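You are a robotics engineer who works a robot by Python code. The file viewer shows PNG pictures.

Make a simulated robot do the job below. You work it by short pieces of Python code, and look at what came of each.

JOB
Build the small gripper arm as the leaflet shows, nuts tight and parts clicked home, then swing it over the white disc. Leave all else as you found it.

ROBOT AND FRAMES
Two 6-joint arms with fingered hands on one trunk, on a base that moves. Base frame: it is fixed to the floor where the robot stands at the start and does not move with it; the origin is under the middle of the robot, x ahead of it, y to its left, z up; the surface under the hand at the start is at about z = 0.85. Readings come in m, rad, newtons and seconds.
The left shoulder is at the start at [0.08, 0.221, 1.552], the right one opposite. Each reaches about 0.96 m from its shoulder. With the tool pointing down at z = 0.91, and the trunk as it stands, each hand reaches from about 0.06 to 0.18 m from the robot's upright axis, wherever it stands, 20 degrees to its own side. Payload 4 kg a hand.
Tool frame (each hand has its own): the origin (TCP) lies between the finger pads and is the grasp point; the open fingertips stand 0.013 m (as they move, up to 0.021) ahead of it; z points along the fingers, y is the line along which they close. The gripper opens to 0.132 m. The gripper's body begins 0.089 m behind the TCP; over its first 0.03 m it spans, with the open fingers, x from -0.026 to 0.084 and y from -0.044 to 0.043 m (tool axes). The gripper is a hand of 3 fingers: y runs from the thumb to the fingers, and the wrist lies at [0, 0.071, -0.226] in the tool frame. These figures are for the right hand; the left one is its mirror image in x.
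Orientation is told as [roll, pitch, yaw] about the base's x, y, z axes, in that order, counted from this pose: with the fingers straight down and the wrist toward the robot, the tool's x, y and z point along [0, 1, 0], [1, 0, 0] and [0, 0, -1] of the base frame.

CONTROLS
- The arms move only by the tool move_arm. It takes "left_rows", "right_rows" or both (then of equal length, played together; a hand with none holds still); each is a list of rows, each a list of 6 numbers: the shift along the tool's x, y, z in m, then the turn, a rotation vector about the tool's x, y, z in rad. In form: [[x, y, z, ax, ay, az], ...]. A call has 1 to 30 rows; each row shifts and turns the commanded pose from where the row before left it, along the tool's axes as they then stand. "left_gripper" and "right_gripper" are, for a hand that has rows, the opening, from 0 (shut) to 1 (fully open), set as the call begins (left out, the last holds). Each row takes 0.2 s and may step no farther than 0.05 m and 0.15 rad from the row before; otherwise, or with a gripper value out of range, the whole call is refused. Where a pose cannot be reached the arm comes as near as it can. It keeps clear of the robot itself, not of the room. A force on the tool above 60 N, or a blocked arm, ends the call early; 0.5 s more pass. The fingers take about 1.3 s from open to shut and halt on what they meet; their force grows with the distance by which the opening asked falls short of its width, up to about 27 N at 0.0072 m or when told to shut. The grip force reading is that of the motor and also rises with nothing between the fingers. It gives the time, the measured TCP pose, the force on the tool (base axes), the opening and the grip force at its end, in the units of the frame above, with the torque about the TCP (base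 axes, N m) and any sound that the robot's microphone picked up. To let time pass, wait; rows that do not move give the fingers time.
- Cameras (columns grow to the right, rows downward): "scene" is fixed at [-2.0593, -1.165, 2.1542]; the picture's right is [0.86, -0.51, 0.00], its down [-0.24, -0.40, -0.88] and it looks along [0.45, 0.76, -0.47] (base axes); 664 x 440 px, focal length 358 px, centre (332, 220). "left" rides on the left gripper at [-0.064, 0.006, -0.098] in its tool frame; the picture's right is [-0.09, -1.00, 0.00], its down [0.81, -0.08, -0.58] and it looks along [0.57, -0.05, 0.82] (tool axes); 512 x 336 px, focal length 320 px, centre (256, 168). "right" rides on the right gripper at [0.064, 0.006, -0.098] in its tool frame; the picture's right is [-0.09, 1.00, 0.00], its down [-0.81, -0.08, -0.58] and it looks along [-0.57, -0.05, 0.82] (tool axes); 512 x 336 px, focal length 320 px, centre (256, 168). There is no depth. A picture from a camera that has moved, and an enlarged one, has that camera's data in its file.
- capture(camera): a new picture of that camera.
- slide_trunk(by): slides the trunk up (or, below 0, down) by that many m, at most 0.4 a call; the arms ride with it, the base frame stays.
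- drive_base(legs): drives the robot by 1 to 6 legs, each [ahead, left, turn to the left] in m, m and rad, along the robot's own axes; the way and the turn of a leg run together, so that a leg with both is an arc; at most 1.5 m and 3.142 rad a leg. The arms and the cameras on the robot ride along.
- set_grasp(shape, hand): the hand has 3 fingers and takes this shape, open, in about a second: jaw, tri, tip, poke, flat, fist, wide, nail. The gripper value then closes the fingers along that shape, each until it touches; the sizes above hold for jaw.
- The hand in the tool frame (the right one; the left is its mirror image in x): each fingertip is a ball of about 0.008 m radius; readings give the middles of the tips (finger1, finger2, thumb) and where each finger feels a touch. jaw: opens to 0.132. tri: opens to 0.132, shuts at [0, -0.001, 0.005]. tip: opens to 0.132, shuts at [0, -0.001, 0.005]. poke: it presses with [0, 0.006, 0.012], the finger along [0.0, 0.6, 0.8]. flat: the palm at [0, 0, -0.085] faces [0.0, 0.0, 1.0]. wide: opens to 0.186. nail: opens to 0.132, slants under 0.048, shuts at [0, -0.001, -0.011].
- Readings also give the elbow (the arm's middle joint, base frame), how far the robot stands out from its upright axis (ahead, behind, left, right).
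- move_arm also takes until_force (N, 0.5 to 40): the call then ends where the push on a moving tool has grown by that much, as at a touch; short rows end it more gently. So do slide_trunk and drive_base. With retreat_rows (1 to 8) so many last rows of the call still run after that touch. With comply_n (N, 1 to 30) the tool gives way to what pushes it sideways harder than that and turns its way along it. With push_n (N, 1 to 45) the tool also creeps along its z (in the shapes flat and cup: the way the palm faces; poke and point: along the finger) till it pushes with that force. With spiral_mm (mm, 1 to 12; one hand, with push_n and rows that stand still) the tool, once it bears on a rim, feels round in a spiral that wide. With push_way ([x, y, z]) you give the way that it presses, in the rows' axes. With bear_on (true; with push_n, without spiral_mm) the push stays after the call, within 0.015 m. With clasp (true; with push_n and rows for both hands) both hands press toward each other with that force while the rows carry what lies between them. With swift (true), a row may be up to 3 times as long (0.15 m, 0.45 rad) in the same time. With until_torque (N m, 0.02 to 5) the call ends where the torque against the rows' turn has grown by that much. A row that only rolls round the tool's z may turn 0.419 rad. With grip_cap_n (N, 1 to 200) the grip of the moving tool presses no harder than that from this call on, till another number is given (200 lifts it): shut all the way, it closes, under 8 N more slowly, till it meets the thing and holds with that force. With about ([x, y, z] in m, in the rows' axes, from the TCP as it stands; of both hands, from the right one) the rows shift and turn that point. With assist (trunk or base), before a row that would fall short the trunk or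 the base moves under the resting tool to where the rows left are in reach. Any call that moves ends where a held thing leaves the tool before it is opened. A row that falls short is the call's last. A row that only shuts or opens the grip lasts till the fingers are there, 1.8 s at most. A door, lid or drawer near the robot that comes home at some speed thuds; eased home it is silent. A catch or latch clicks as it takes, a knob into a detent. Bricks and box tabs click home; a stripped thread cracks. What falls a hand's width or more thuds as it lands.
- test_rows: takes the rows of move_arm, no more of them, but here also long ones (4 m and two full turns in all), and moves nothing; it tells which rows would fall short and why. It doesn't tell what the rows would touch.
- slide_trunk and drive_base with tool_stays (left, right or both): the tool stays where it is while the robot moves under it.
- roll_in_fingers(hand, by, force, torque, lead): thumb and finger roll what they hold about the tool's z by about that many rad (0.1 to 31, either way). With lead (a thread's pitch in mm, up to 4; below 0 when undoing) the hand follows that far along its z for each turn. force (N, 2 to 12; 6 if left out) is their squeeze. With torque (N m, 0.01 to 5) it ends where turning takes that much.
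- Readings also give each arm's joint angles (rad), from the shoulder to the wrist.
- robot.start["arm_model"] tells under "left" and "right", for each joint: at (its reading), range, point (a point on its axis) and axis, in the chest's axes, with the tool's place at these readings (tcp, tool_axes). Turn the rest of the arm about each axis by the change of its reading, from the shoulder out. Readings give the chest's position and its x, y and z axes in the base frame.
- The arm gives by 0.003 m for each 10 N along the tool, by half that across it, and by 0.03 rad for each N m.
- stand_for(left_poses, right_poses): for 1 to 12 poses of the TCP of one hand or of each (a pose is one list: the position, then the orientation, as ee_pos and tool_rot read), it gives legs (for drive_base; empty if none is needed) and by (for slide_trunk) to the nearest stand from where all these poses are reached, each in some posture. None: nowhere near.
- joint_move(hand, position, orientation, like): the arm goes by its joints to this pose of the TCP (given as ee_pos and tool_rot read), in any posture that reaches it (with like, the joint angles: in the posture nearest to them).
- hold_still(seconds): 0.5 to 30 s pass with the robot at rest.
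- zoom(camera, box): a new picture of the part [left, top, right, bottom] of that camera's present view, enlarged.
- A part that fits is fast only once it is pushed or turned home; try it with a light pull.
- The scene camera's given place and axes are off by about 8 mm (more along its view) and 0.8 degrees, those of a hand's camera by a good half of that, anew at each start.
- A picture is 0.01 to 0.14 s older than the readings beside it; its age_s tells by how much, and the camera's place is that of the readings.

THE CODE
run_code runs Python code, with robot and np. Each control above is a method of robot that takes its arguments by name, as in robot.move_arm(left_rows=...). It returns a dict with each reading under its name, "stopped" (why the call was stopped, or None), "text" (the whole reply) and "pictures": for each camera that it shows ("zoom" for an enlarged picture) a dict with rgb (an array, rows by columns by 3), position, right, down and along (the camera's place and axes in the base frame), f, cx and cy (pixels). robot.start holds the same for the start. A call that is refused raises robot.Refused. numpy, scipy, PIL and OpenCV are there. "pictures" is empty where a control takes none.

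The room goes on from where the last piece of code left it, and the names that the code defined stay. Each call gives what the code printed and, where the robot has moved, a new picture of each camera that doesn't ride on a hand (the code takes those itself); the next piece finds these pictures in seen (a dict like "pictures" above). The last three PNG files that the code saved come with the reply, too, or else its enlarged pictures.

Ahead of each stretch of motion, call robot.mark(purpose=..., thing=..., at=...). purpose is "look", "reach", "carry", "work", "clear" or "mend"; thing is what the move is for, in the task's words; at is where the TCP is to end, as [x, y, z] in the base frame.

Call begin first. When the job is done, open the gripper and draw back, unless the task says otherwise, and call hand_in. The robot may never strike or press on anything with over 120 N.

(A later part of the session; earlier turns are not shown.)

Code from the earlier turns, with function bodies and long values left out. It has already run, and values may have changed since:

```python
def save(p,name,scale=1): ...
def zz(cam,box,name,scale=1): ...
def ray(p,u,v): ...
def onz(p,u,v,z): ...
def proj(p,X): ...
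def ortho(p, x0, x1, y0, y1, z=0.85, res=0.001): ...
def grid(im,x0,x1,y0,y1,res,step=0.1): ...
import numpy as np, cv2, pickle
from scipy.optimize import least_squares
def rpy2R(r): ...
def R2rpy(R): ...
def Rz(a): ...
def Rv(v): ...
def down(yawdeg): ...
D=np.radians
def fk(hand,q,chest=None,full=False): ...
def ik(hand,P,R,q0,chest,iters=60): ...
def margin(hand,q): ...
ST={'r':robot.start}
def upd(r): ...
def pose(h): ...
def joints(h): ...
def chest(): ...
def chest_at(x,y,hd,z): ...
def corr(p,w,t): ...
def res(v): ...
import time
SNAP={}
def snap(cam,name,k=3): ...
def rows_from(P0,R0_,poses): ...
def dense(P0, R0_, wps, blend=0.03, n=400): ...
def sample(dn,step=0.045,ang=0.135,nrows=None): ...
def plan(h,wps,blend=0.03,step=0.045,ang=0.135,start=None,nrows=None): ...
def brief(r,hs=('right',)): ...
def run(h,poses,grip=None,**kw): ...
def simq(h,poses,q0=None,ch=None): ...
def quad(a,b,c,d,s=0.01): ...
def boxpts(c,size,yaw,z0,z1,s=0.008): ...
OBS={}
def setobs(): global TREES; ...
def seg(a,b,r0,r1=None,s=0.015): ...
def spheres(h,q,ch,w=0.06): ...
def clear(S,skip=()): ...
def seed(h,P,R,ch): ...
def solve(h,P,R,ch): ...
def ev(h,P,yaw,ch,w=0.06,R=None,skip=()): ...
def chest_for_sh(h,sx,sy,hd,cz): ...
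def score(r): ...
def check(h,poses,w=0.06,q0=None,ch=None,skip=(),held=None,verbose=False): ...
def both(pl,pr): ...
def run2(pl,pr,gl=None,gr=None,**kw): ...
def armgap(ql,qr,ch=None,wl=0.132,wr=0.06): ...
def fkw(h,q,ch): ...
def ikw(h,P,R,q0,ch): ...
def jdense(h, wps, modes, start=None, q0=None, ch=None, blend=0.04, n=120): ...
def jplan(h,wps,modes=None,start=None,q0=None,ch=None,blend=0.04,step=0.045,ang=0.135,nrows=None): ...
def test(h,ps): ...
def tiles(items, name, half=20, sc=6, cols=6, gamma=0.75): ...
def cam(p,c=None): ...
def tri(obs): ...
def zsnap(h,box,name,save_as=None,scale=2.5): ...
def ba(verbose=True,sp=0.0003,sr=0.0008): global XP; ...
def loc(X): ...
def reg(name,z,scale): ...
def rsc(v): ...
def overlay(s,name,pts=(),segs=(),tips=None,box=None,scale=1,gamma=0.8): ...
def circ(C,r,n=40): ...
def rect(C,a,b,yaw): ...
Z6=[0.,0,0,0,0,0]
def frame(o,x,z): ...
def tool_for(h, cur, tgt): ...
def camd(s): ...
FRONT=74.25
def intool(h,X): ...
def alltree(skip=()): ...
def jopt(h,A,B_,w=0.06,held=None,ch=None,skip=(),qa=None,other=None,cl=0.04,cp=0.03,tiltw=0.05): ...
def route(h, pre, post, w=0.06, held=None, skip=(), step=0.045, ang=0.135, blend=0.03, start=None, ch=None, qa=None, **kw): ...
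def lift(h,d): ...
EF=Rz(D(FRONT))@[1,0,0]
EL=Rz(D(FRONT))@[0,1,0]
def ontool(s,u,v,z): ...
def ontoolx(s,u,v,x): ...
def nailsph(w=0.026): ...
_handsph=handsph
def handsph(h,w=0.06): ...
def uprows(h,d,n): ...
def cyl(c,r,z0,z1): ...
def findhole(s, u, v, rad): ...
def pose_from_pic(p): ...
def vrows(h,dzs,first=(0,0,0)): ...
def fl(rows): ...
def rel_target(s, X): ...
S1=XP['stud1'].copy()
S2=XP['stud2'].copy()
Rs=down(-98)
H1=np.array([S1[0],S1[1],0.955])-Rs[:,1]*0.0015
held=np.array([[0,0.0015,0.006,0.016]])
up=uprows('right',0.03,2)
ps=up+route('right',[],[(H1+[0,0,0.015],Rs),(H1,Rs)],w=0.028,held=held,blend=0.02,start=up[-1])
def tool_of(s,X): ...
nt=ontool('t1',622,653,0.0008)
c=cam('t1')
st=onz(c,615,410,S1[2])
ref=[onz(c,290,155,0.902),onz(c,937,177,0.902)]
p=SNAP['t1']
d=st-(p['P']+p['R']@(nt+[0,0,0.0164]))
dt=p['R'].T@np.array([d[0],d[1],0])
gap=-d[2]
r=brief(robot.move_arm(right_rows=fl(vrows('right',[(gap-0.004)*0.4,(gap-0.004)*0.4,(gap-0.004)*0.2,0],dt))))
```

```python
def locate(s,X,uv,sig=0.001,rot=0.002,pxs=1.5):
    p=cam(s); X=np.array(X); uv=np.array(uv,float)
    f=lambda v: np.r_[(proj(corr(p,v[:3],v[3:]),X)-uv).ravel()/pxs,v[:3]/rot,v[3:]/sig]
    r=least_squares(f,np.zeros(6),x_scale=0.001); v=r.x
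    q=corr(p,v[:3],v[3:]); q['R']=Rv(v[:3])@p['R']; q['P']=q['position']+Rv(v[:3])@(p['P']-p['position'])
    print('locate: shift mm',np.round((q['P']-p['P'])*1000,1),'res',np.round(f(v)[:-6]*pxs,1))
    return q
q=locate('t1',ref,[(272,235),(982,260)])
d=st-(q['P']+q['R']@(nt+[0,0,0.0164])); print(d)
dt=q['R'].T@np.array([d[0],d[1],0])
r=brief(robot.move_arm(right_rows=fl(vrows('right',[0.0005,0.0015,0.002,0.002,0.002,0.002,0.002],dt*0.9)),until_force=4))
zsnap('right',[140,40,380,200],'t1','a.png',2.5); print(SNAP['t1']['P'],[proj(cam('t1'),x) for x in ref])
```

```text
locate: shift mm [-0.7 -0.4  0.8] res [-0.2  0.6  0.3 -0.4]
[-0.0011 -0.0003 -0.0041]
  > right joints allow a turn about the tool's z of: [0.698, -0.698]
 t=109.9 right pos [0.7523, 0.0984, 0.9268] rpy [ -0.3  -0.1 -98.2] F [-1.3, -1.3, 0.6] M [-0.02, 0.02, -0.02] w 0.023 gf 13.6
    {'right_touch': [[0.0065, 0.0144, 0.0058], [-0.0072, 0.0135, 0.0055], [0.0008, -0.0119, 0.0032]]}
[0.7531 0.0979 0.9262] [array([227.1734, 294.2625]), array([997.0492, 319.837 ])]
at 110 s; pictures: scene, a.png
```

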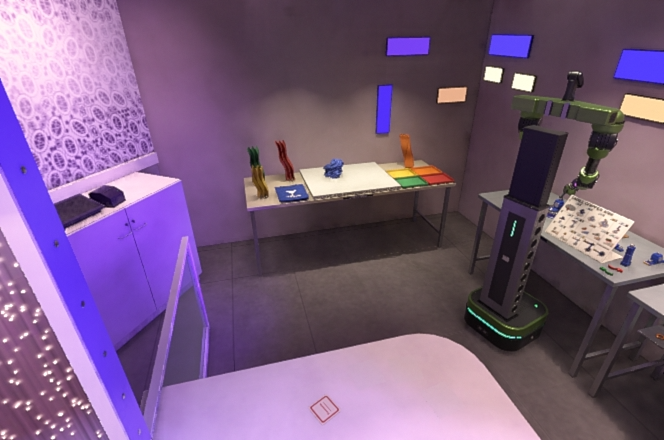

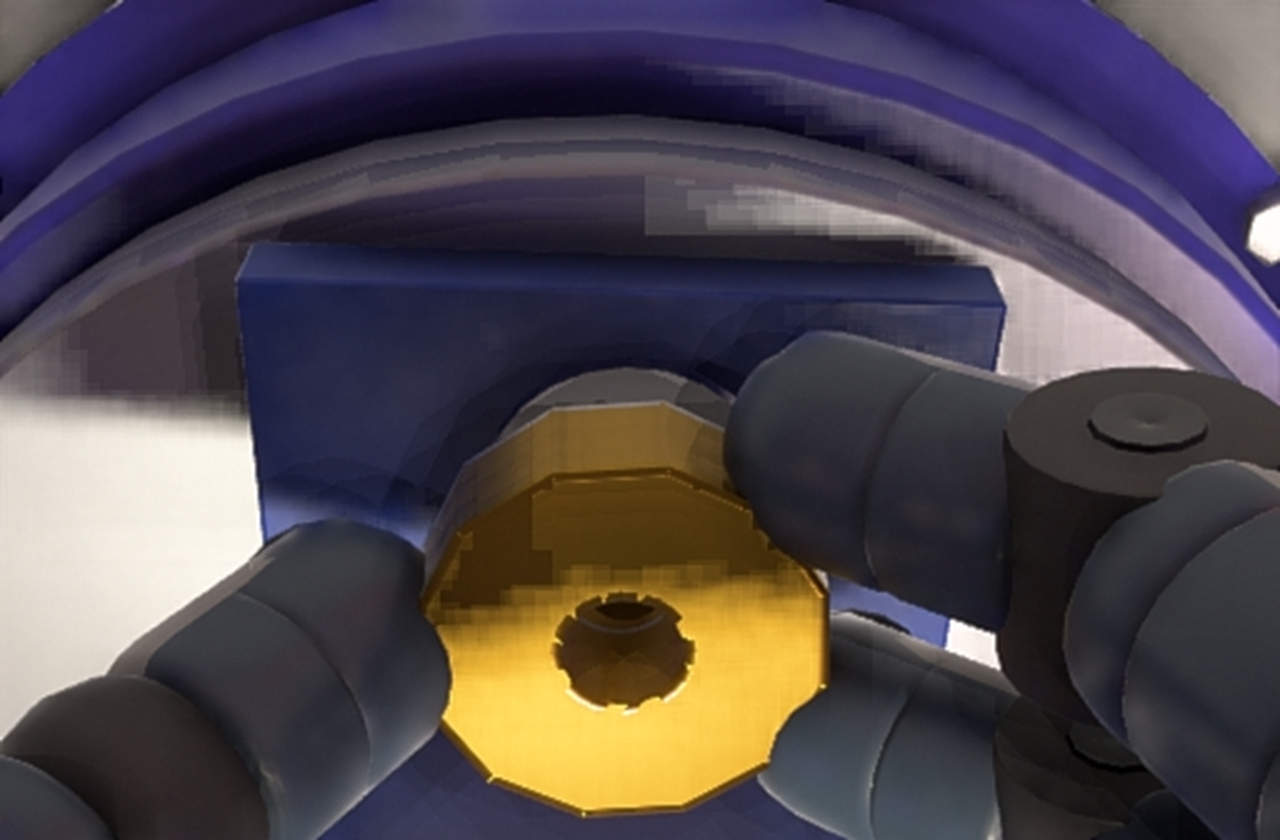

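```python
dt=pose('right')[1].T@np.array([-0.0004,-0.0004,0])
r=brief(robot.move_arm(right_rows=fl(vrows('right',[0.0015]*6,dt)),until_force=4))
zsnap('right',[140,40,380,200],'t1','a.png',2.5); print(SNAP['t1']['P'])
zsnap('left',[280,215,360,275],'t2','b.png',2.0)
```

```text
STOPPED: stopped in row 5 (right hand): the force on the tool changed by as much as was asked; the commanded pose now lies on the row's line, as far along as the tool got
  > right joints allow a turn about the tool's z of: [0.698, -0.698]
  > stopped in row 5 (right hand): the force on the tool changed by as much as was asked; the commanded pose now lies on the row's line, as far along as the tool got
 t=111.4 right pos [0.7518, 0.0994, 0.9244] rpy [ -0.4  -0.1 -98.2] F [-3.7, -1.7, 1.5] M [-0.06, 0.05, 0.02] w 0.0226 gf 14.1
    {'right_touch': [[0.0065, 0.0139, 0.0052], [-0.0083, 0.0131, 0.0046], [0.0005, -0.0118, 0.0037]]}
[0.7536 0.0987 0.9246]
at 111 s; pictures: scene, a.png, b.png
```

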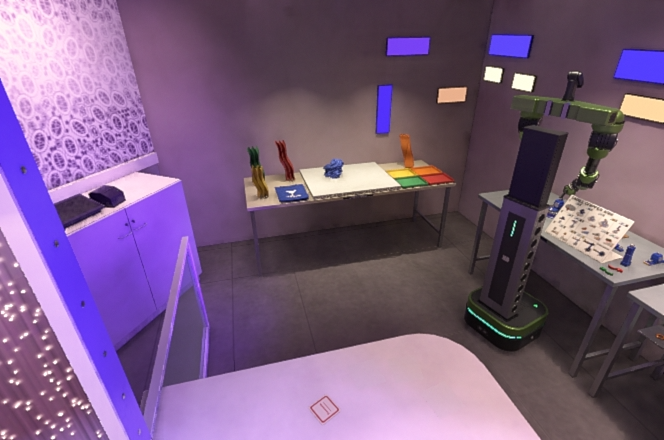

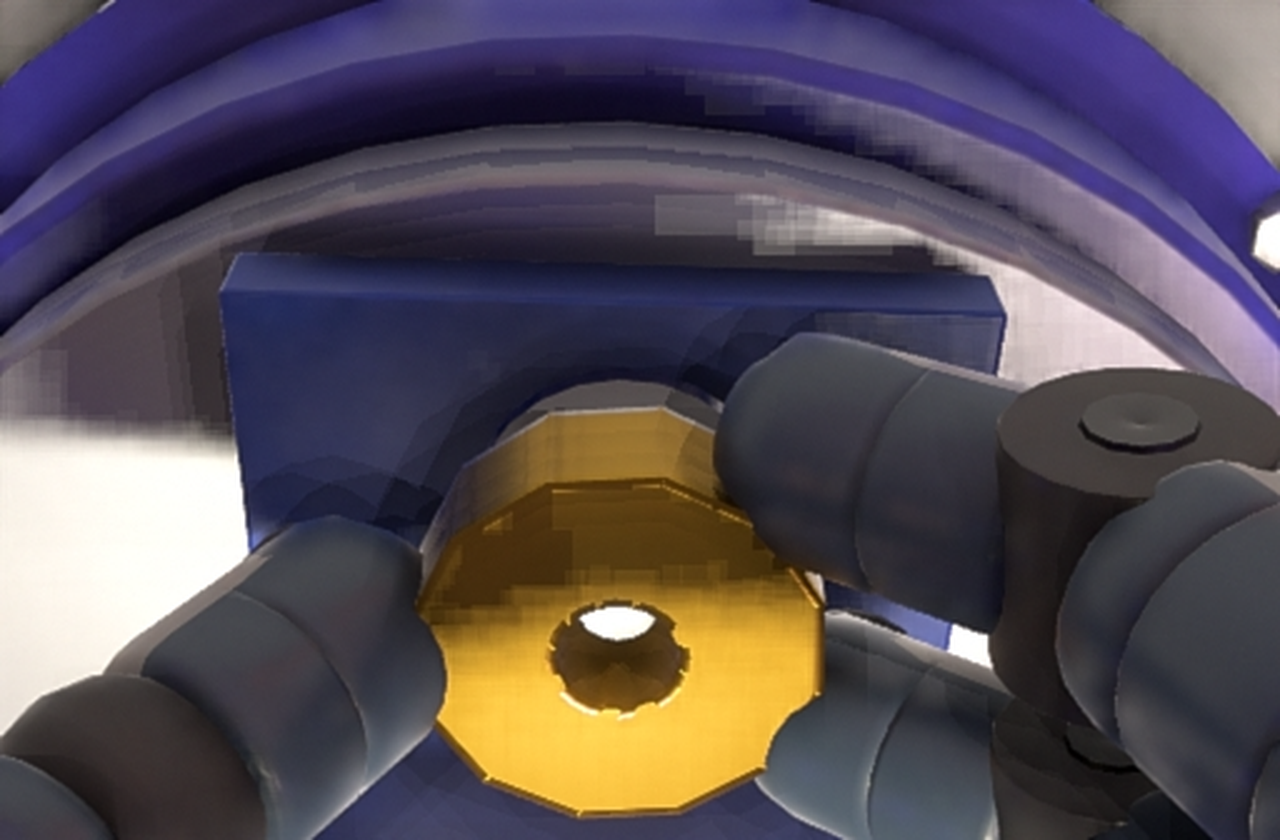

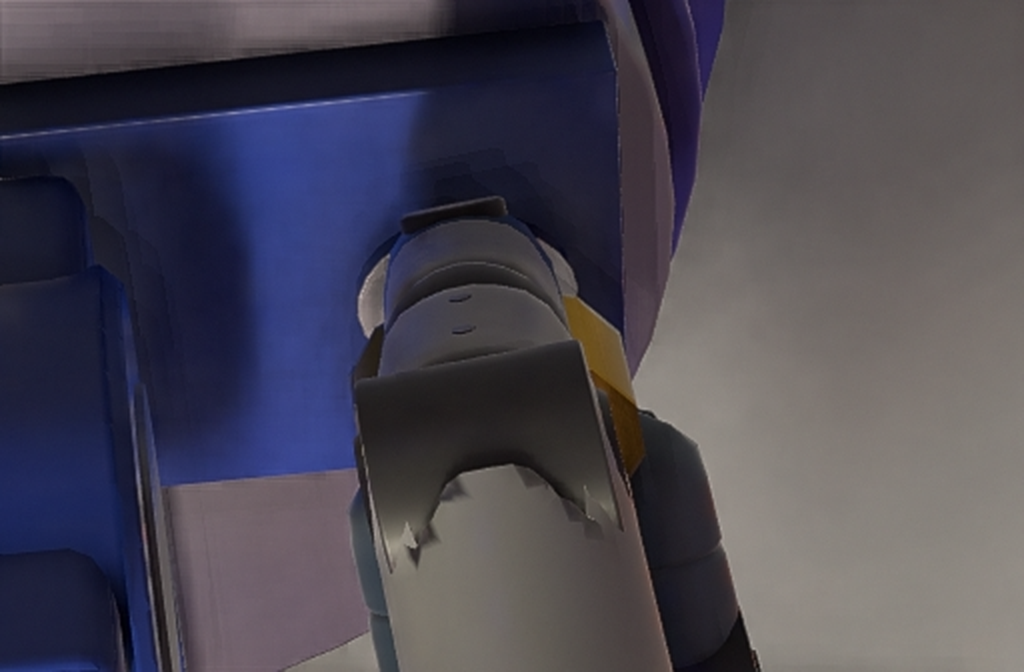

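```python
dt=pose('right')[1].T@np.array([-0.0008,-0.0004,0])
r=brief(robot.move_arm(right_rows=fl([[*dt,0,0,0],Z6,Z6])))
robot.mark(purpose='work',thing='screw down the far nut',at=[S1[0],S1[1],0.921])
r=robot.roll_in_fingers(hand='right',by=8,force=6,torque=0.12,lead=1.25); print(r['text']); upd(r)
zsnap('right',[140,40,380,200],'t1','a.png',2.5); print(SNAP['t1']['P'])
zsnap('left',[280,215,360,275],'t2','b.png',2.0)
```

```text
> right joints allow a turn about the tool's z of: [0.698, -0.698]
 t=112.1 right pos [0.7517, 0.0994, 0.9245] rpy [ -0.3  -0.2 -98.3] F [-3.5, -0.3, 0.9] M [-0.06, 0.03, -0.04] w 0.0226 gf 14.1
    {'right_mean force': [-2.65, -1.0, 0.87], 'right_touch': [[0.0072, 0.0137, 0.0047], [-0.0082, 0.0139, 0.0049], [0.0002, -0.0126, 0.0037]]}
clock: 176.6
left_ee_pos: [0.7845, 0.3407, 1.0805]
left_tool_rot: [0.003, -0.001, 2.616]
left_ft_force: [-0.4, -0.5, -0.2]
left_mean force: [-0.17, 0.05, -0.15]
left_moment: [-0.04, 0.0, -0.03]
left_width: 0.132
left_finger_force: 0.1
left_shape: jaw
left_fingertips: [[-0.0115, 0.0741, 0.0052], [0.0117, 0.0746, 0.0052], [0.0005, -0.0745, 0.0037]]
left_joint angles: [0.286, 0.278, 0.0, 1.621, 0.494, -1.398, 2.368]
left_elbow: [0.398, 0.2773, 1.2337]
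right_ee_pos: [0.7512, 0.0975, 0.9223]
right_tool_rot: [-0.002, 0.012, -2.066]
right_ft_force: [-0.3, -0.7, 1.1]
right_mean force: [-0.2, 0.24, 0.03]
right_moment: [0.0, 0.02, 0.01]
right_width: 0.0317
right_finger_force: 0.0
right_shape: tip
right_fingertips: [[0.0117, 0.024, 0.0061], [-0.0121, 0.0241, 0.0065], [0.0003, -0.025, 0.0041]]
right_joint angles: [-0.478, 0.382, 0.0, 0.998, 0.518, -0.827, 2.302]
right_elbow: [0.4223, -0.1196, 1.2487]
trunk travel left (down, up): [-0.837, 0.003]
robot x, y, heading: [0.1885, 0.0184, -0.002]
stands out: [0.68, 0.29, 0.416, 0.316]
chest position: [0.19, 0.0211, 1.5839]
chest axes: [[1.0, 0.0024, -0.0027], [-0.0024, 1.0, -0.0009], [0.0027, 0.0009, 1.0]]
fingers rolled: 5.236
strokes: 9
[0.7513 0.0984 0.9215]
at 177 s; pictures: scene, a.png, b.png
```

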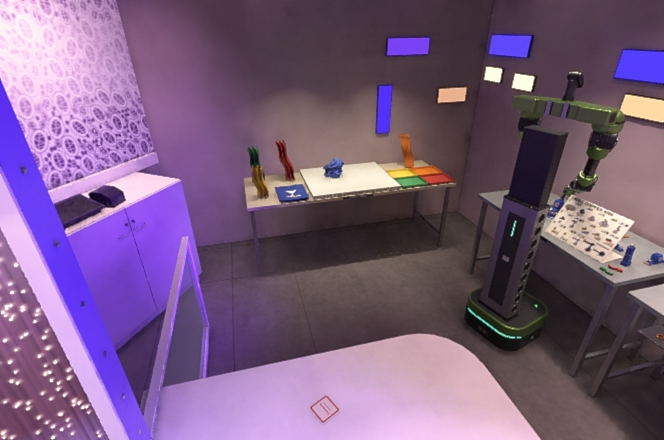

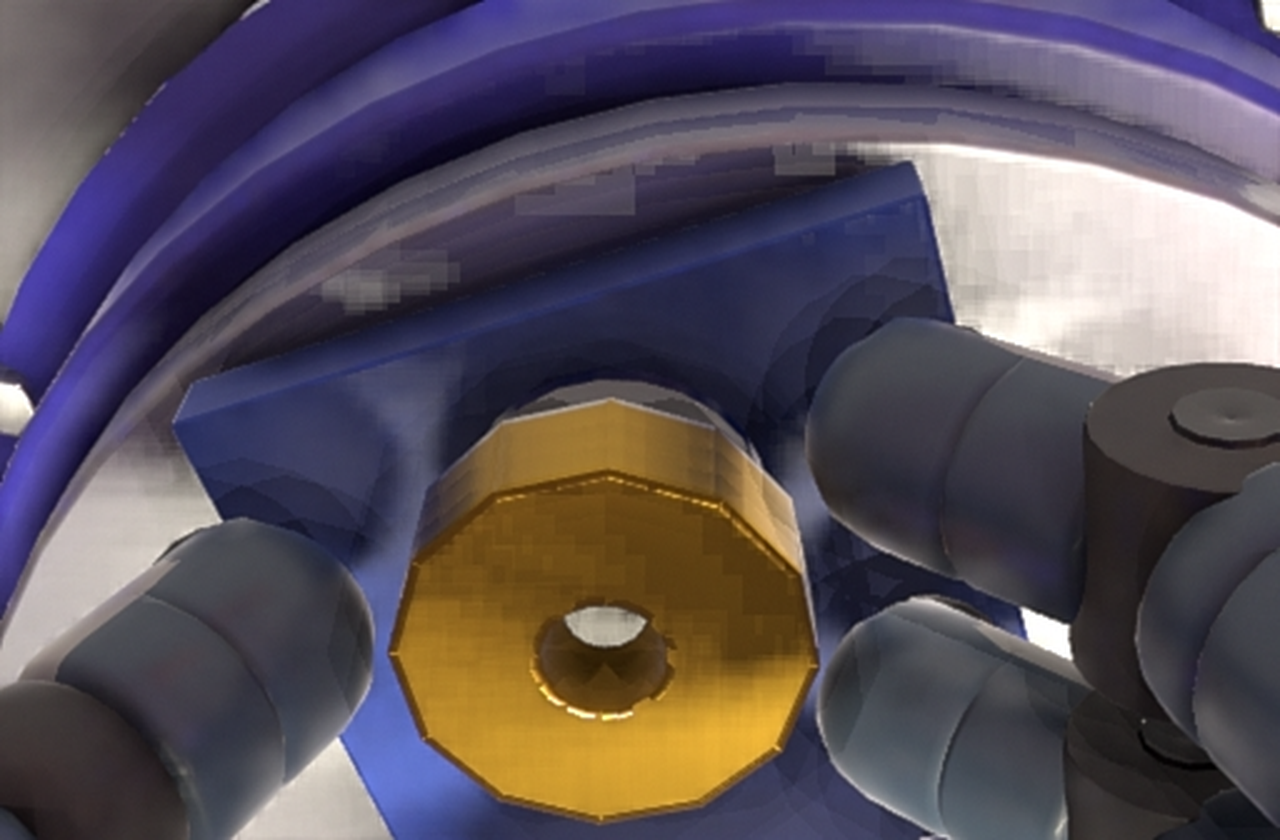

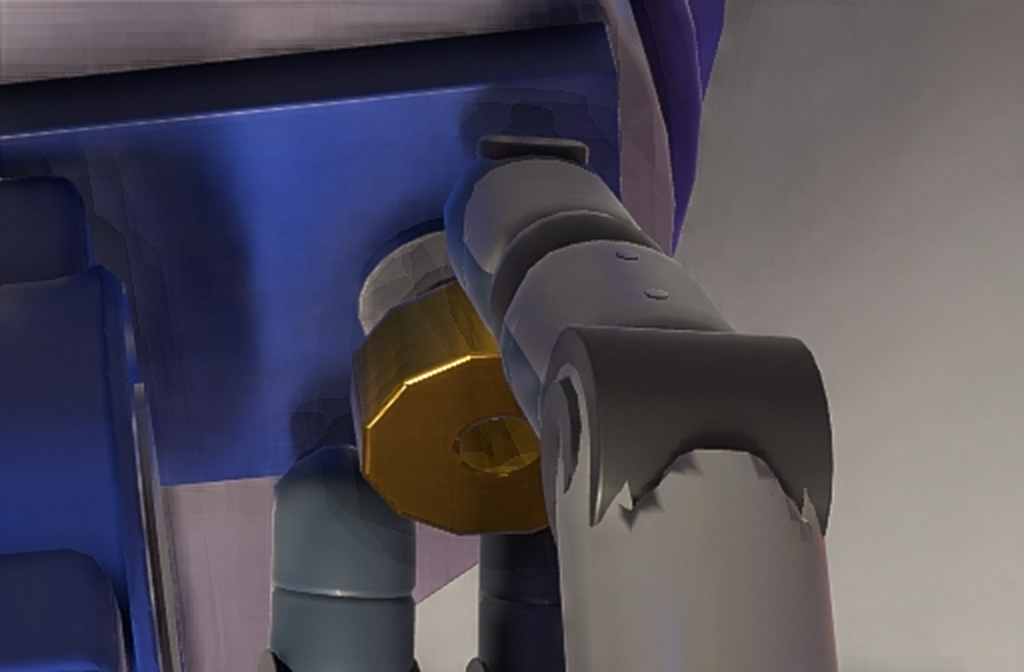

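```python
print({k:v for k,v in r.items() if not k.startswith(('left','right','text','pictures'))})
c=cam('t1')
# nut top from its size: corners 388,654 and 819,666
for z in [0.921,0.922,0.923,0.924]: print(z,np.linalg.norm(onz(c,388,654,z)-onz(c,819,666,z)))
q=locate('t1',ref,[(174,426),(924,193)])
for z in [0.921,0.922,0.923,0.924]: print(z,np.linalg.norm(onz(q,388,654,z)-onz(q,819,666,z)),onz(q,603.5,659,z)-st)
print(st)
```

```text
{'stopped': None, 'clock': 176.6, 'trunk travel left (down, up)': [-0.837, 0.003], 'robot x, y, heading': [0.1885, 0.0184, -0.002], 'stands out': [0.68, 0.29, 0.416, 0.316], 'chest position': [0.19, 0.0211, 1.5839], 'chest axes': [[1.0, 0.0024, -0.0027], [-0.0024, 1.0, -0.0009], [0.0027, 0.0009, 1.0]], 'fingers rolled': 5.236, 'strokes': 9}
0.921 0.030724656782535407
0.922 0.030409814656933074
0.923 0.030094972531330682
0.924 0.02978013040572835
locate: shift mm [-0.5 -0.4  0.1] res [-0.2 -0.8  0.3  0.8]
0.921 0.03076998996503209 [-0.0018  0.0014  0.003 ]
0.922 0.030455164616336114 [-0.0012  0.001   0.004 ]
0.923 0.03014033926764014 [-0.0007  0.0006  0.005 ]
0.924 0.02982551391894408 [-0.0001  0.0002  0.006 ]
[0.7509 0.0971 0.918 ]
at 177 s; pictures: none, as the robot has not moved
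```

```python
t=time.time()
r=robot.roll_in_fingers(hand='right',by=14,force=6,lead=1.25); brief(r); print(time.time()-t)
zsnap('right',[140,40,380,200],'t1','a.png',2.5); print(SNAP['t1']['P'])
zsnap('left',[280,215,360,275],'t2','b.png',2.0)
```

```text
> fingers rolled: 4.887
  > strokes: 9
 t=242.4 right pos [0.7516, 0.0988, 0.9181] rpy [  -0.9    0.5 -119.1] F [-0.7, -0.2, 0.4] M [0.02, -0.01, 0.02] w 0.0311 gf 0.1
    {'right_mean force': [0.12, -0.44, 0.05]}
111.82114958763123
[0.7514 0.0981 0.9179]
at 242 s; pictures: scene, a.png, b.png
```

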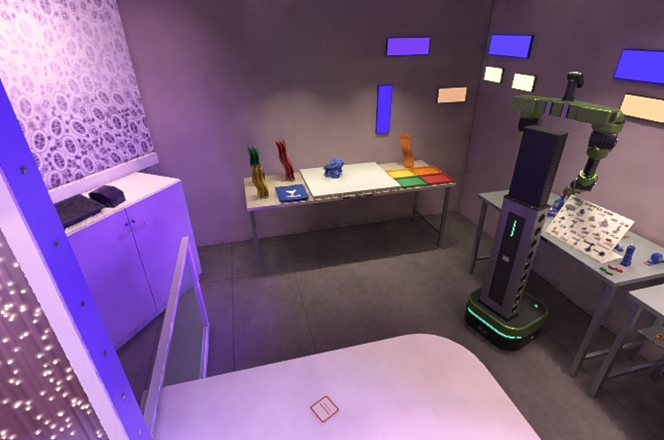

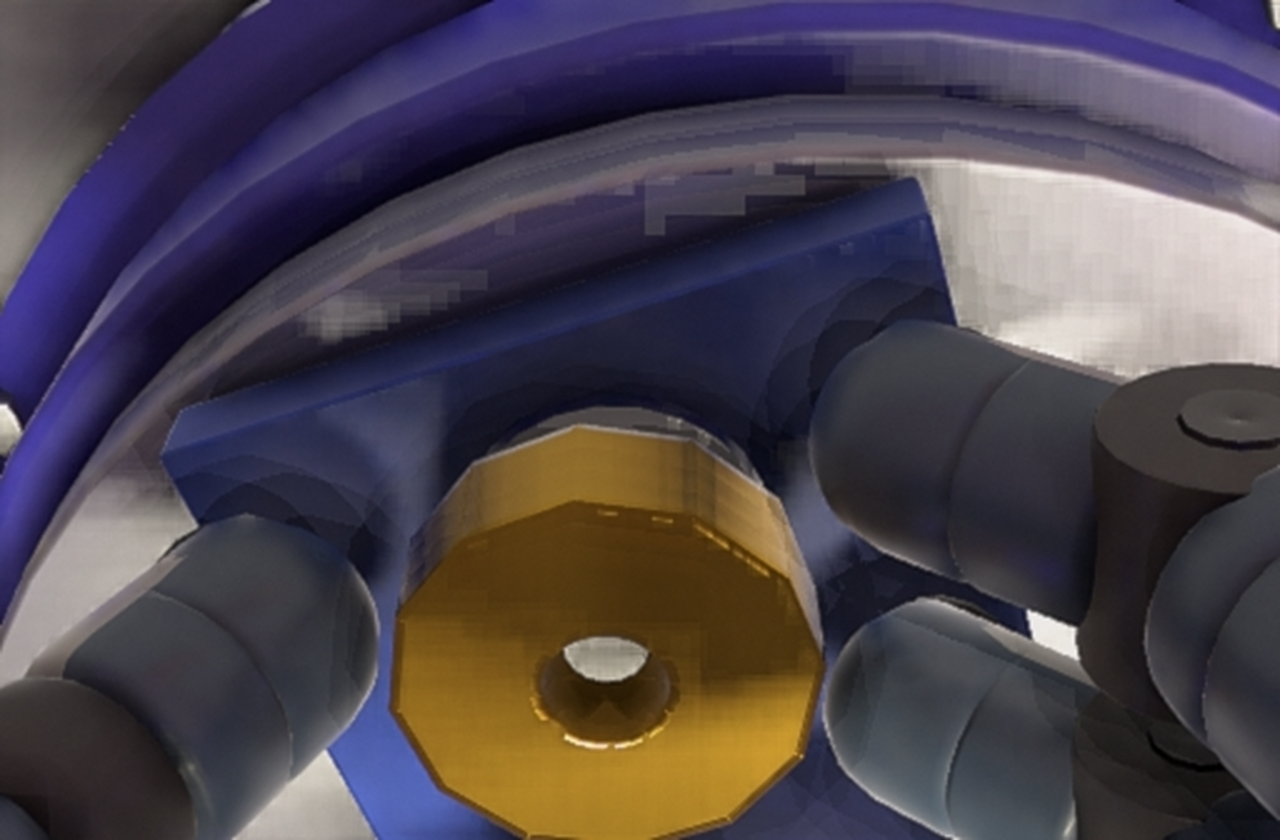

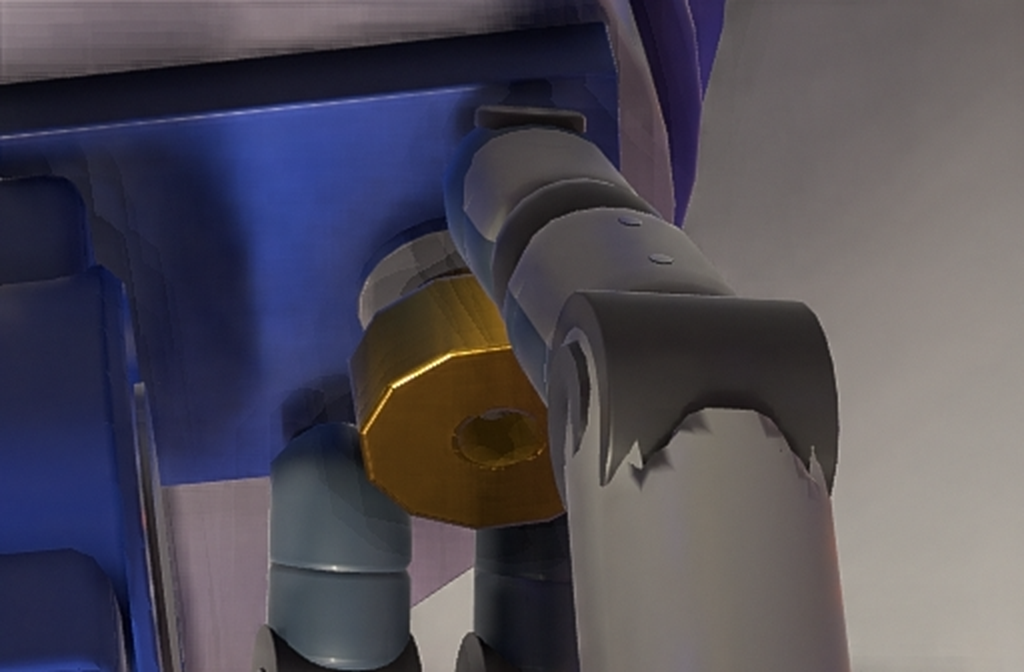

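```python
print('DIP',ontoolx('t1',1237,415,0.0205),'thumb DIP',ontoolx('t1',70,790,0.0))
print('jaw pic: DIP',ontoolx('R4',1175,357,0.0205),'PIP',ontoolx('R4',1455,555,0.022),'thumb DIP',ontoolx('R4',440,585,0),'thumb PIP',ontoolx('R4',100,745,0.011))
def tipsph(w):
    A=np.array; hw=w/2+0.008; S=[]
    for x in(0.012,-0.012): S+=[seg(A([x,hw,0.005]),A([x,hw+0.012,-0.014]),0.009,0.011,0.004),seg(A([x,hw+0.012,-0.014]),A([x,hw*0.8+0.02,-0.043]),0.011,0.0125,0.004),seg(A([x,hw*0.8+0.02,-0.043]),A([x,0.03,-0.1]),0.0125,0.0125,0.006)]
    S+=[seg(A([0,-hw,0.004]),A([0,-hw-0.008,-0.016]),0.009,0.011,0.004),seg(A([0,-hw-0.008,-0.016]),A([0,-hw*0.8-0.019,-0.045]),0.011,0.013,0.004),seg(A([0,-hw*0.8-0.019,-0.045]),A([0,-0.028,-0.1]),0.013,0.013,0.006)]
    return np.vstack(S)
def handsph(h,w=0.06):
    S=_handsph(h,w); body=S[S[:,2]<-0.0995]
    return np.vstack([body,nailsph(w) if (ST['r'][h+'_shape']=='nail' and w<0.05) else tipsph(w)]) if h=='right' else np.vstack([body,tipsph(w)])
TC=(S1+S2)/2
drum=np.array([TC*[1,1,0]+EF*rr*np.cos(a)+EL*l+[0,0,0.894+0.042+rr*np.sin(a)] for a in np.linspace(0,6.28,48) for rr,l in [(0.032,l) for l in np.linspace(-0.022,0.022,10)]+[(rr,s*0.023) for rr in np.linspace(0.004,0.03,7) for s in(1,-1)]])
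OBS['shoulder']=np.vstack([drum,boxpts(TC,(0.05,0.036),FRONT,0.9,0.968,0.004),boxpts(TC,(0.016,0.016),FRONT,0.968,0.985,0.004)]); setobs()
for yw in range(-60,-151,-10):
    q,e=solve('right',np.array([S1[0],S1[1],0.922]),down(yw),chest())
    a,H=spheres('right',q,chest(),0.033); P_,_=fkw('right',q,chest())
    print(yw,round(e,4),'m%.2f'%margin('right',q),'q4 %.2f'%q[3],'arm',np.round(clear(a)[0],3),'hand',clear(H,('tt',)))
```

```text
DIP [ 0.0205  0.0385 -0.0122] thumb DIP [ 0.     -0.0345 -0.0123]
jaw pic: DIP [ 0.0205  0.0434 -0.013 ] PIP [ 0.022   0.0504 -0.0465] thumb DIP [ 0.     -0.0356 -0.0146] thumb PIP [ 0.011  -0.0515 -0.0457]
-60 0.0 m0.43 q4 0.47 arm 0.091 hand (np.float64(-0.0009300777426096158), 'shoulder')
-70 0.0 m0.59 q4 0.63 arm 0.07 hand (np.float64(0.004637504673431256), 'shoulder')
-80 0.0 m0.71 q4 0.74 arm 0.054 hand (np.float64(0.01054147528296161), 'shoulder')
-90 0.0 m0.80 q4 0.83 arm 0.042 hand (np.float64(0.016528675370110515), 'shoulder')
-100 0.0 m0.87 q4 0.90 arm 0.033 hand (np.float64(0.01836532450878796), 'shoulder')
-110 0.0 m0.87 q4 0.96 arm 0.026 hand (np.float64(0.012026334377643947), 'shoulder')
-120 0.0 m0.65 q4 1.00 arm 0.021 hand (np.float64(0.005378077032973709), 'shoulder')
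-130 0.0 m0.39 q4 1.03 arm 0.017 hand (np.float64(-0.0007910460960684641), 'shoulder')
-140 0.0 m0.11 q4 1.05 arm 0.015 hand (np.float64(-0.006288924983112882), 'shoulder')
-150 0.0283 m0.00 q4 1.05 arm 0.014 hand (np.float64(-0.010468773386483245), 'shoulder')
at 242 s; pictures: none, as the robot has not moved
```

```python
def yawof(h): return np.degrees(R2rpy(pose(h)[1])[2])
def turnrows(a,n,dz=0.0): return [[0,0,dz/n,0,0,a/n]]*n
NC=[-0.0005,0.0012,0.0]
def stroke(a,torque,openw=0.031,cap=10,back=True,n=6):
    r=robot.move_arm(right_rows=[Z6]+turnrows(a,n,0.00125*a/6.283),right_gripper=0.0,grip_cap_n=cap,about=NC,until_torque=torque); upd(r)
    y1=yawof('right'); out=(r['stopped'],y1,r['right_moment'],r['right_ft_force'],r['right_ee_pos'],r['right_width'],r['right_finger_force'])
    extra=[ln for ln in r['text'].split('\n') if not ln.startswith(('clock','left_','right_','trunk travel','robot x','stands out','chest ','right joints','stopped'))]
    print('t%.1f'%r['clock'],'STOP' if r['stopped'] else 'ok  ','yaw %.1f'%y1,*out[2:],extra)
    if back and not r['stopped']:
        r2=robot.move_arm(right_rows=[Z6]+turnrows(-a,n),right_gripper=openw/0.132,about=NC); upd(r2)
        if r2['stopped']: print('back stopped',r2['stopped']); return r2
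    return r
nt=ontool('t1',607,693,SNAP['t1']['P'][2]-0.9226); print(nt)
p=SNAP['t1']; Cn=p['P']+p['R']@nt
Rn=down(-71); T=rel_target('t1',Cn-Rn@np.array([NC[0],NC[1],0.0005]))
ps=plan('right',[(T,Rn)],ang=0.145); print(len(ps)); run('right',ps)
for i in range(4):
    r=stroke(D(49),0.12)
    if r['stopped']: print(r['stopped']); break
zsnap('right',[140,40,380,200],'t1','a.png',2.5); print(SNAP['t1']['P'])
zsnap('left',[280,215,360,275],'t2','b.png',2.0)
```

```text
[-0.001   0.0007 -0.0047]
7
  > right joints allow a turn about the tool's z of: [1.222, -0.175]
 t=244.3 right pos [0.7505, 0.0985, 0.9239] rpy [  0.1  -0.1 -70.9] F [-0.5, 0.5, -0.1] M [-0.04, -0.01, 0.02] w 0.0311 gf 0.0
t247.0 ok   yaw -119.9 [-0.06, -0.01, 0.04] [2.1, -2.1, 0.2] [0.7529, 0.0988, 0.9223] 0.0219 10.3 []
t252.7 ok   yaw -119.6 [-0.04, 0.02, 0.0] [-1.0, 0.0, -0.3] [0.7511, 0.0981, 0.9228] 0.0224 9.5 []
t258.8 ok   yaw -119.9 [-0.03, 0.01, 0.04] [1.6, 0.1, -0.3] [0.75, 0.0992, 0.9233] 0.0213 6.7 []
t264.5 ok   yaw -119.7 [-0.01, 0.04, 0.02] [1.0, 0.3, -0.4] [0.7509, 0.0982, 0.9235] 0.0216 9.8 []
[0.7511 0.0999 0.9234]
at 268 s; pictures: scene, a.png, b.png
```

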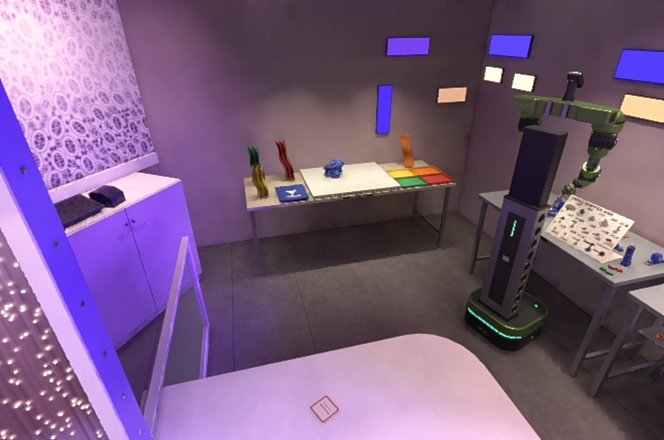

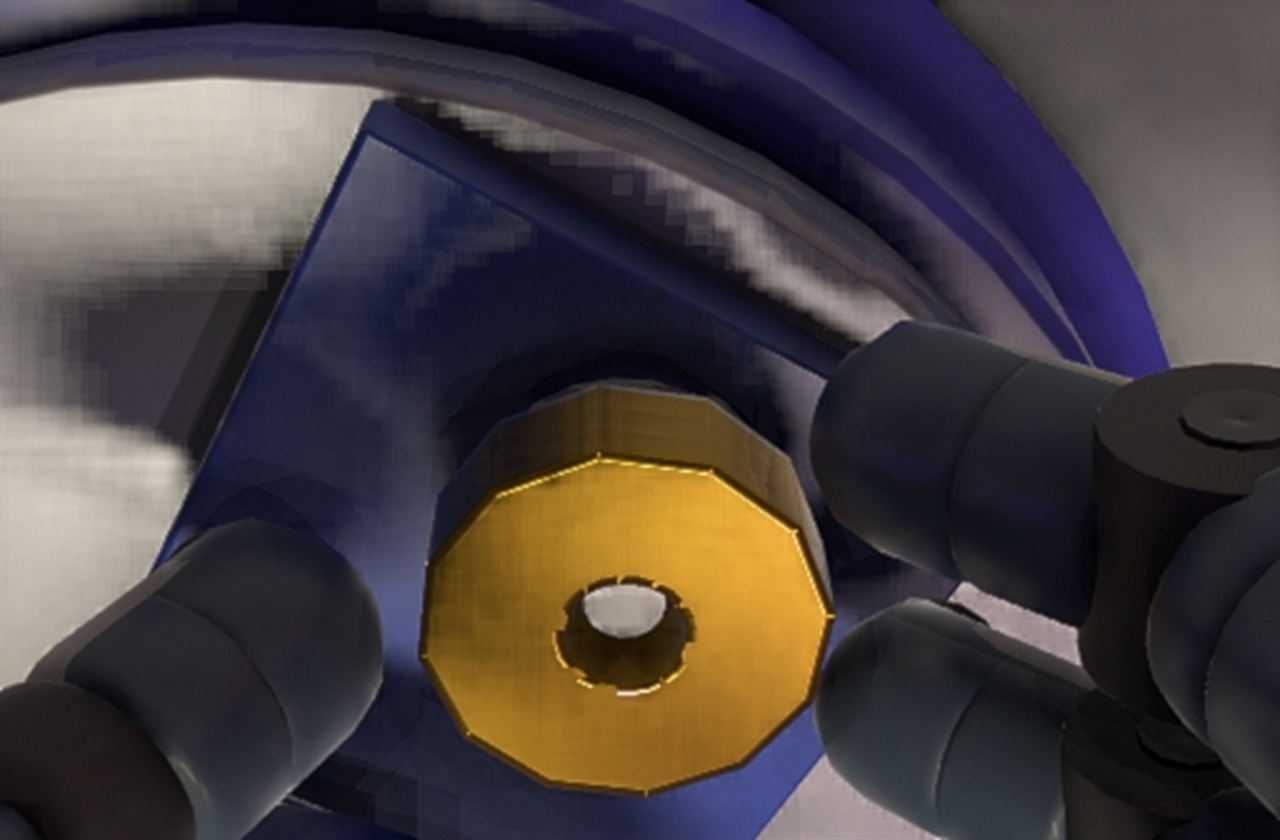

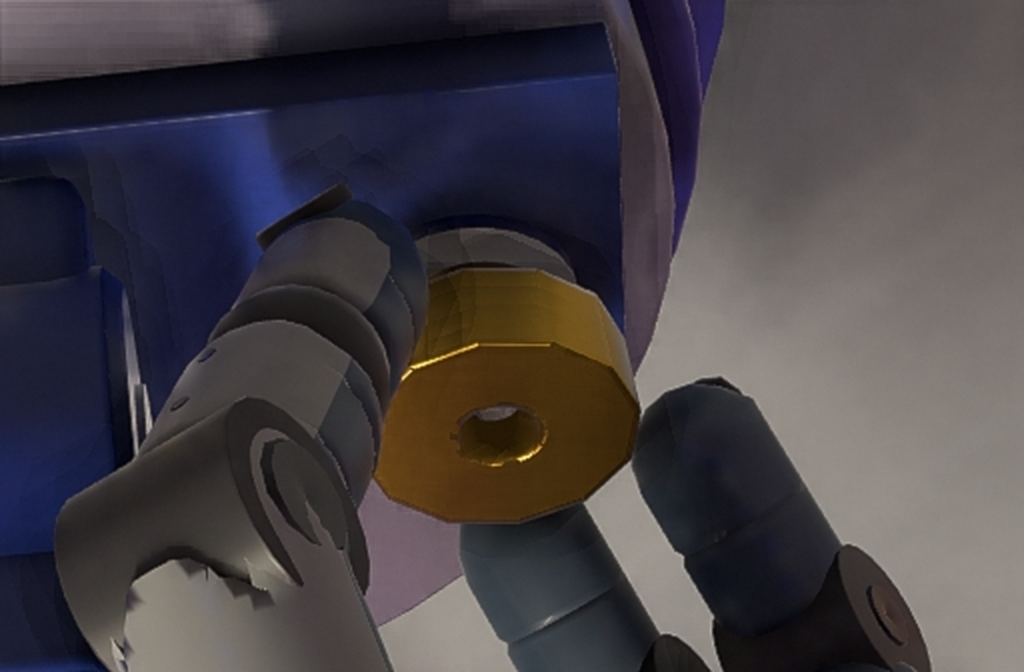

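```python
for i in range(11):
    r=stroke(D(49),0.12)
    if r['stopped']: print(r['stopped']); break
zsnap('right',[140,40,380,200],'t1','a.png',2.5); print(SNAP['t1']['P'])
zsnap('left',[280,215,360,275],'t2','b.png',2.0)
```

```text
t270.4 ok   yaw -119.8 [-0.01, -0.03, 0.02] [2.1, 0.0, 0.4] [0.7512, 0.0978, 0.9237] 0.0211 9.8 []
t275.6 ok   yaw -120.0 [-0.02, -0.02, 0.03] [2.9, -0.3, -0.7] [0.7522, 0.0986, 0.922] 0.0206 10.1 []
t280.9 ok   yaw -120.0 [-0.02, 0.0, 0.06] [4.2, -1.9, -0.1] [0.7522, 0.0981, 0.9233] 0.0202 9.8 []
t286.5 ok   yaw -119.7 [0.01, 0.01, 0.0] [-0.1, 2.6, -0.6] [0.7513, 0.0985, 0.9231] 0.0214 9.9 []
t291.8 ok   yaw -120.0 [-0.02, 0.01, 0.03] [3.4, 0.3, -0.7] [0.7508, 0.0989, 0.923] 0.0224 9.9 []
t296.9 ok   yaw -119.8 [0.02, 0.0, 0.05] [5.1, -0.3, 0.2] [0.7514, 0.1, 0.9233] 0.0225 10.0 []
t302.6 ok   yaw -119.6 [-0.03, 0.0, 0.01] [3.1, -0.2, -1.7] [0.7508, 0.0985, 0.9223] 0.0208 10.1 []
t307.9 ok   yaw -119.9 [0.0, 0.01, -0.01] [0.4, -2.0, 0.5] [0.7512, 0.0991, 0.924] 0.0211 6.7 []
t313.1 ok   yaw -119.9 [-0.05, 0.0, 0.04] [1.0, 0.0, 0.0] [0.7513, 0.0995, 0.9233] 0.021 6.8 []
t318.0 ok   yaw -119.9 [-0.01, -0.03, 0.06] [1.2, -2.0, -0.5] [0.752, 0.0983, 0.9232] 0.021 8.6 []
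t323.0 ok   yaw -120.0 [-0.02, -0.02, 0.03] [1.0, -2.0, 0.1] [0.7511, 0.0983, 0.924] 0.0213 9.8 []
[0.7517 0.0991 0.9225]
at 326 s; pictures: scene, a.png, b.png
```

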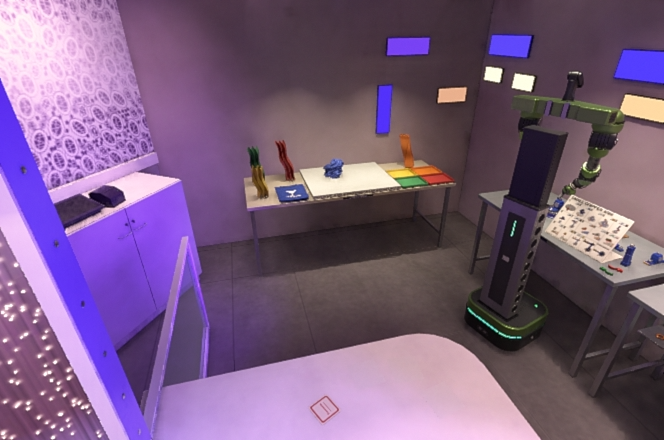

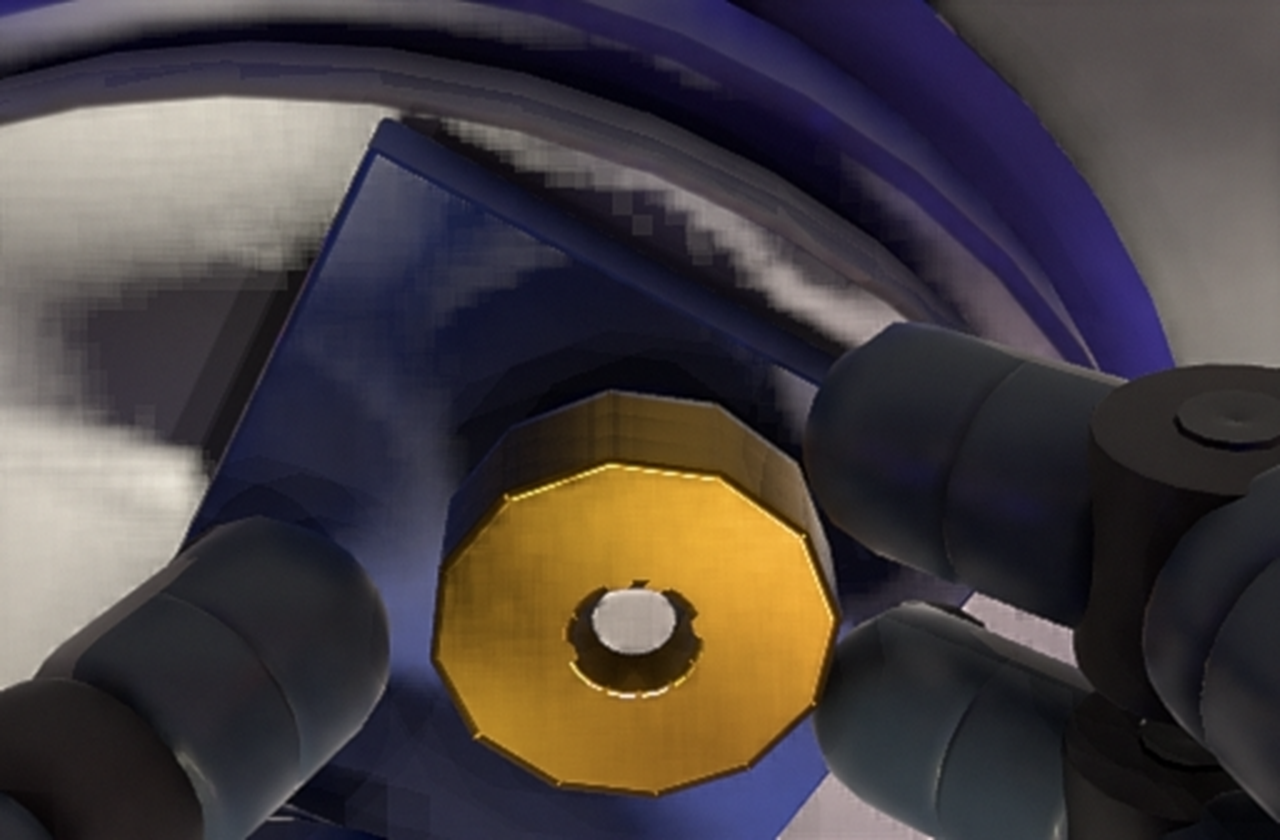

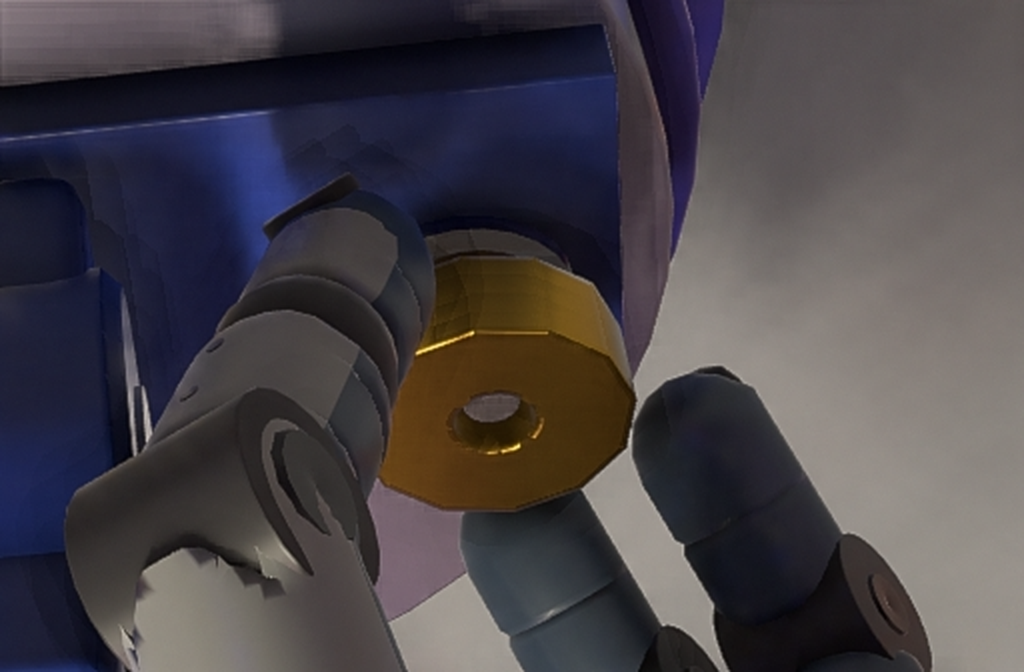

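```python
upd(robot.move_arm(right_rows=[[0,0.0007,0.0015,0,0,0]]))
for i in range(6):
    r=stroke(D(49),0.12)
    if r['stopped']: print(r['stopped']); break
zsnap('right',[140,40,380,200],'t1','a.png',2.5); print(SNAP['t1']['P'])
zsnap('left',[280,215,360,275],'t2','b.png',2.0)
```

```text
t328.8 ok   yaw -119.8 [0.01, -0.01, 0.04] [3.7, -0.3, -0.3] [0.7521, 0.0969, 0.9213] 0.0224 9.9 []
t334.0 ok   yaw -119.9 [-0.04, -0.01, 0.04] [2.0, -0.4, 0.5] [0.7501, 0.0976, 0.9222] 0.0208 9.9 []
t339.3 ok   yaw -119.8 [0.01, -0.01, 0.0] [0.2, -0.5, 1.0] [0.7508, 0.0986, 0.921] 0.0217 6.8 []
t344.5 ok   yaw -119.6 [-0.02, -0.04, 0.04] [2.3, -1.1, 0.3] [0.751, 0.0964, 0.9212] 0.0215 9.7 []
t349.8 ok   yaw -119.7 [-0.01, -0.02, 0.07] [2.3, -1.5, 0.4] [0.752, 0.0992, 0.9218] 0.021 10.7 []
t354.8 STOP yaw -97.6 [-0.03, -0.01, 0.04] [2.6, 0.3, -0.4] [0.75, 0.0987, 0.9195] 0.0218 9.7 []
stopped in row 5 (right hand): the torque grew by the amount asked; the commanded pose is now the measured one
[0.7518 0.0997 0.9194]
at 355 s; pictures: scene, a.png, b.png
```

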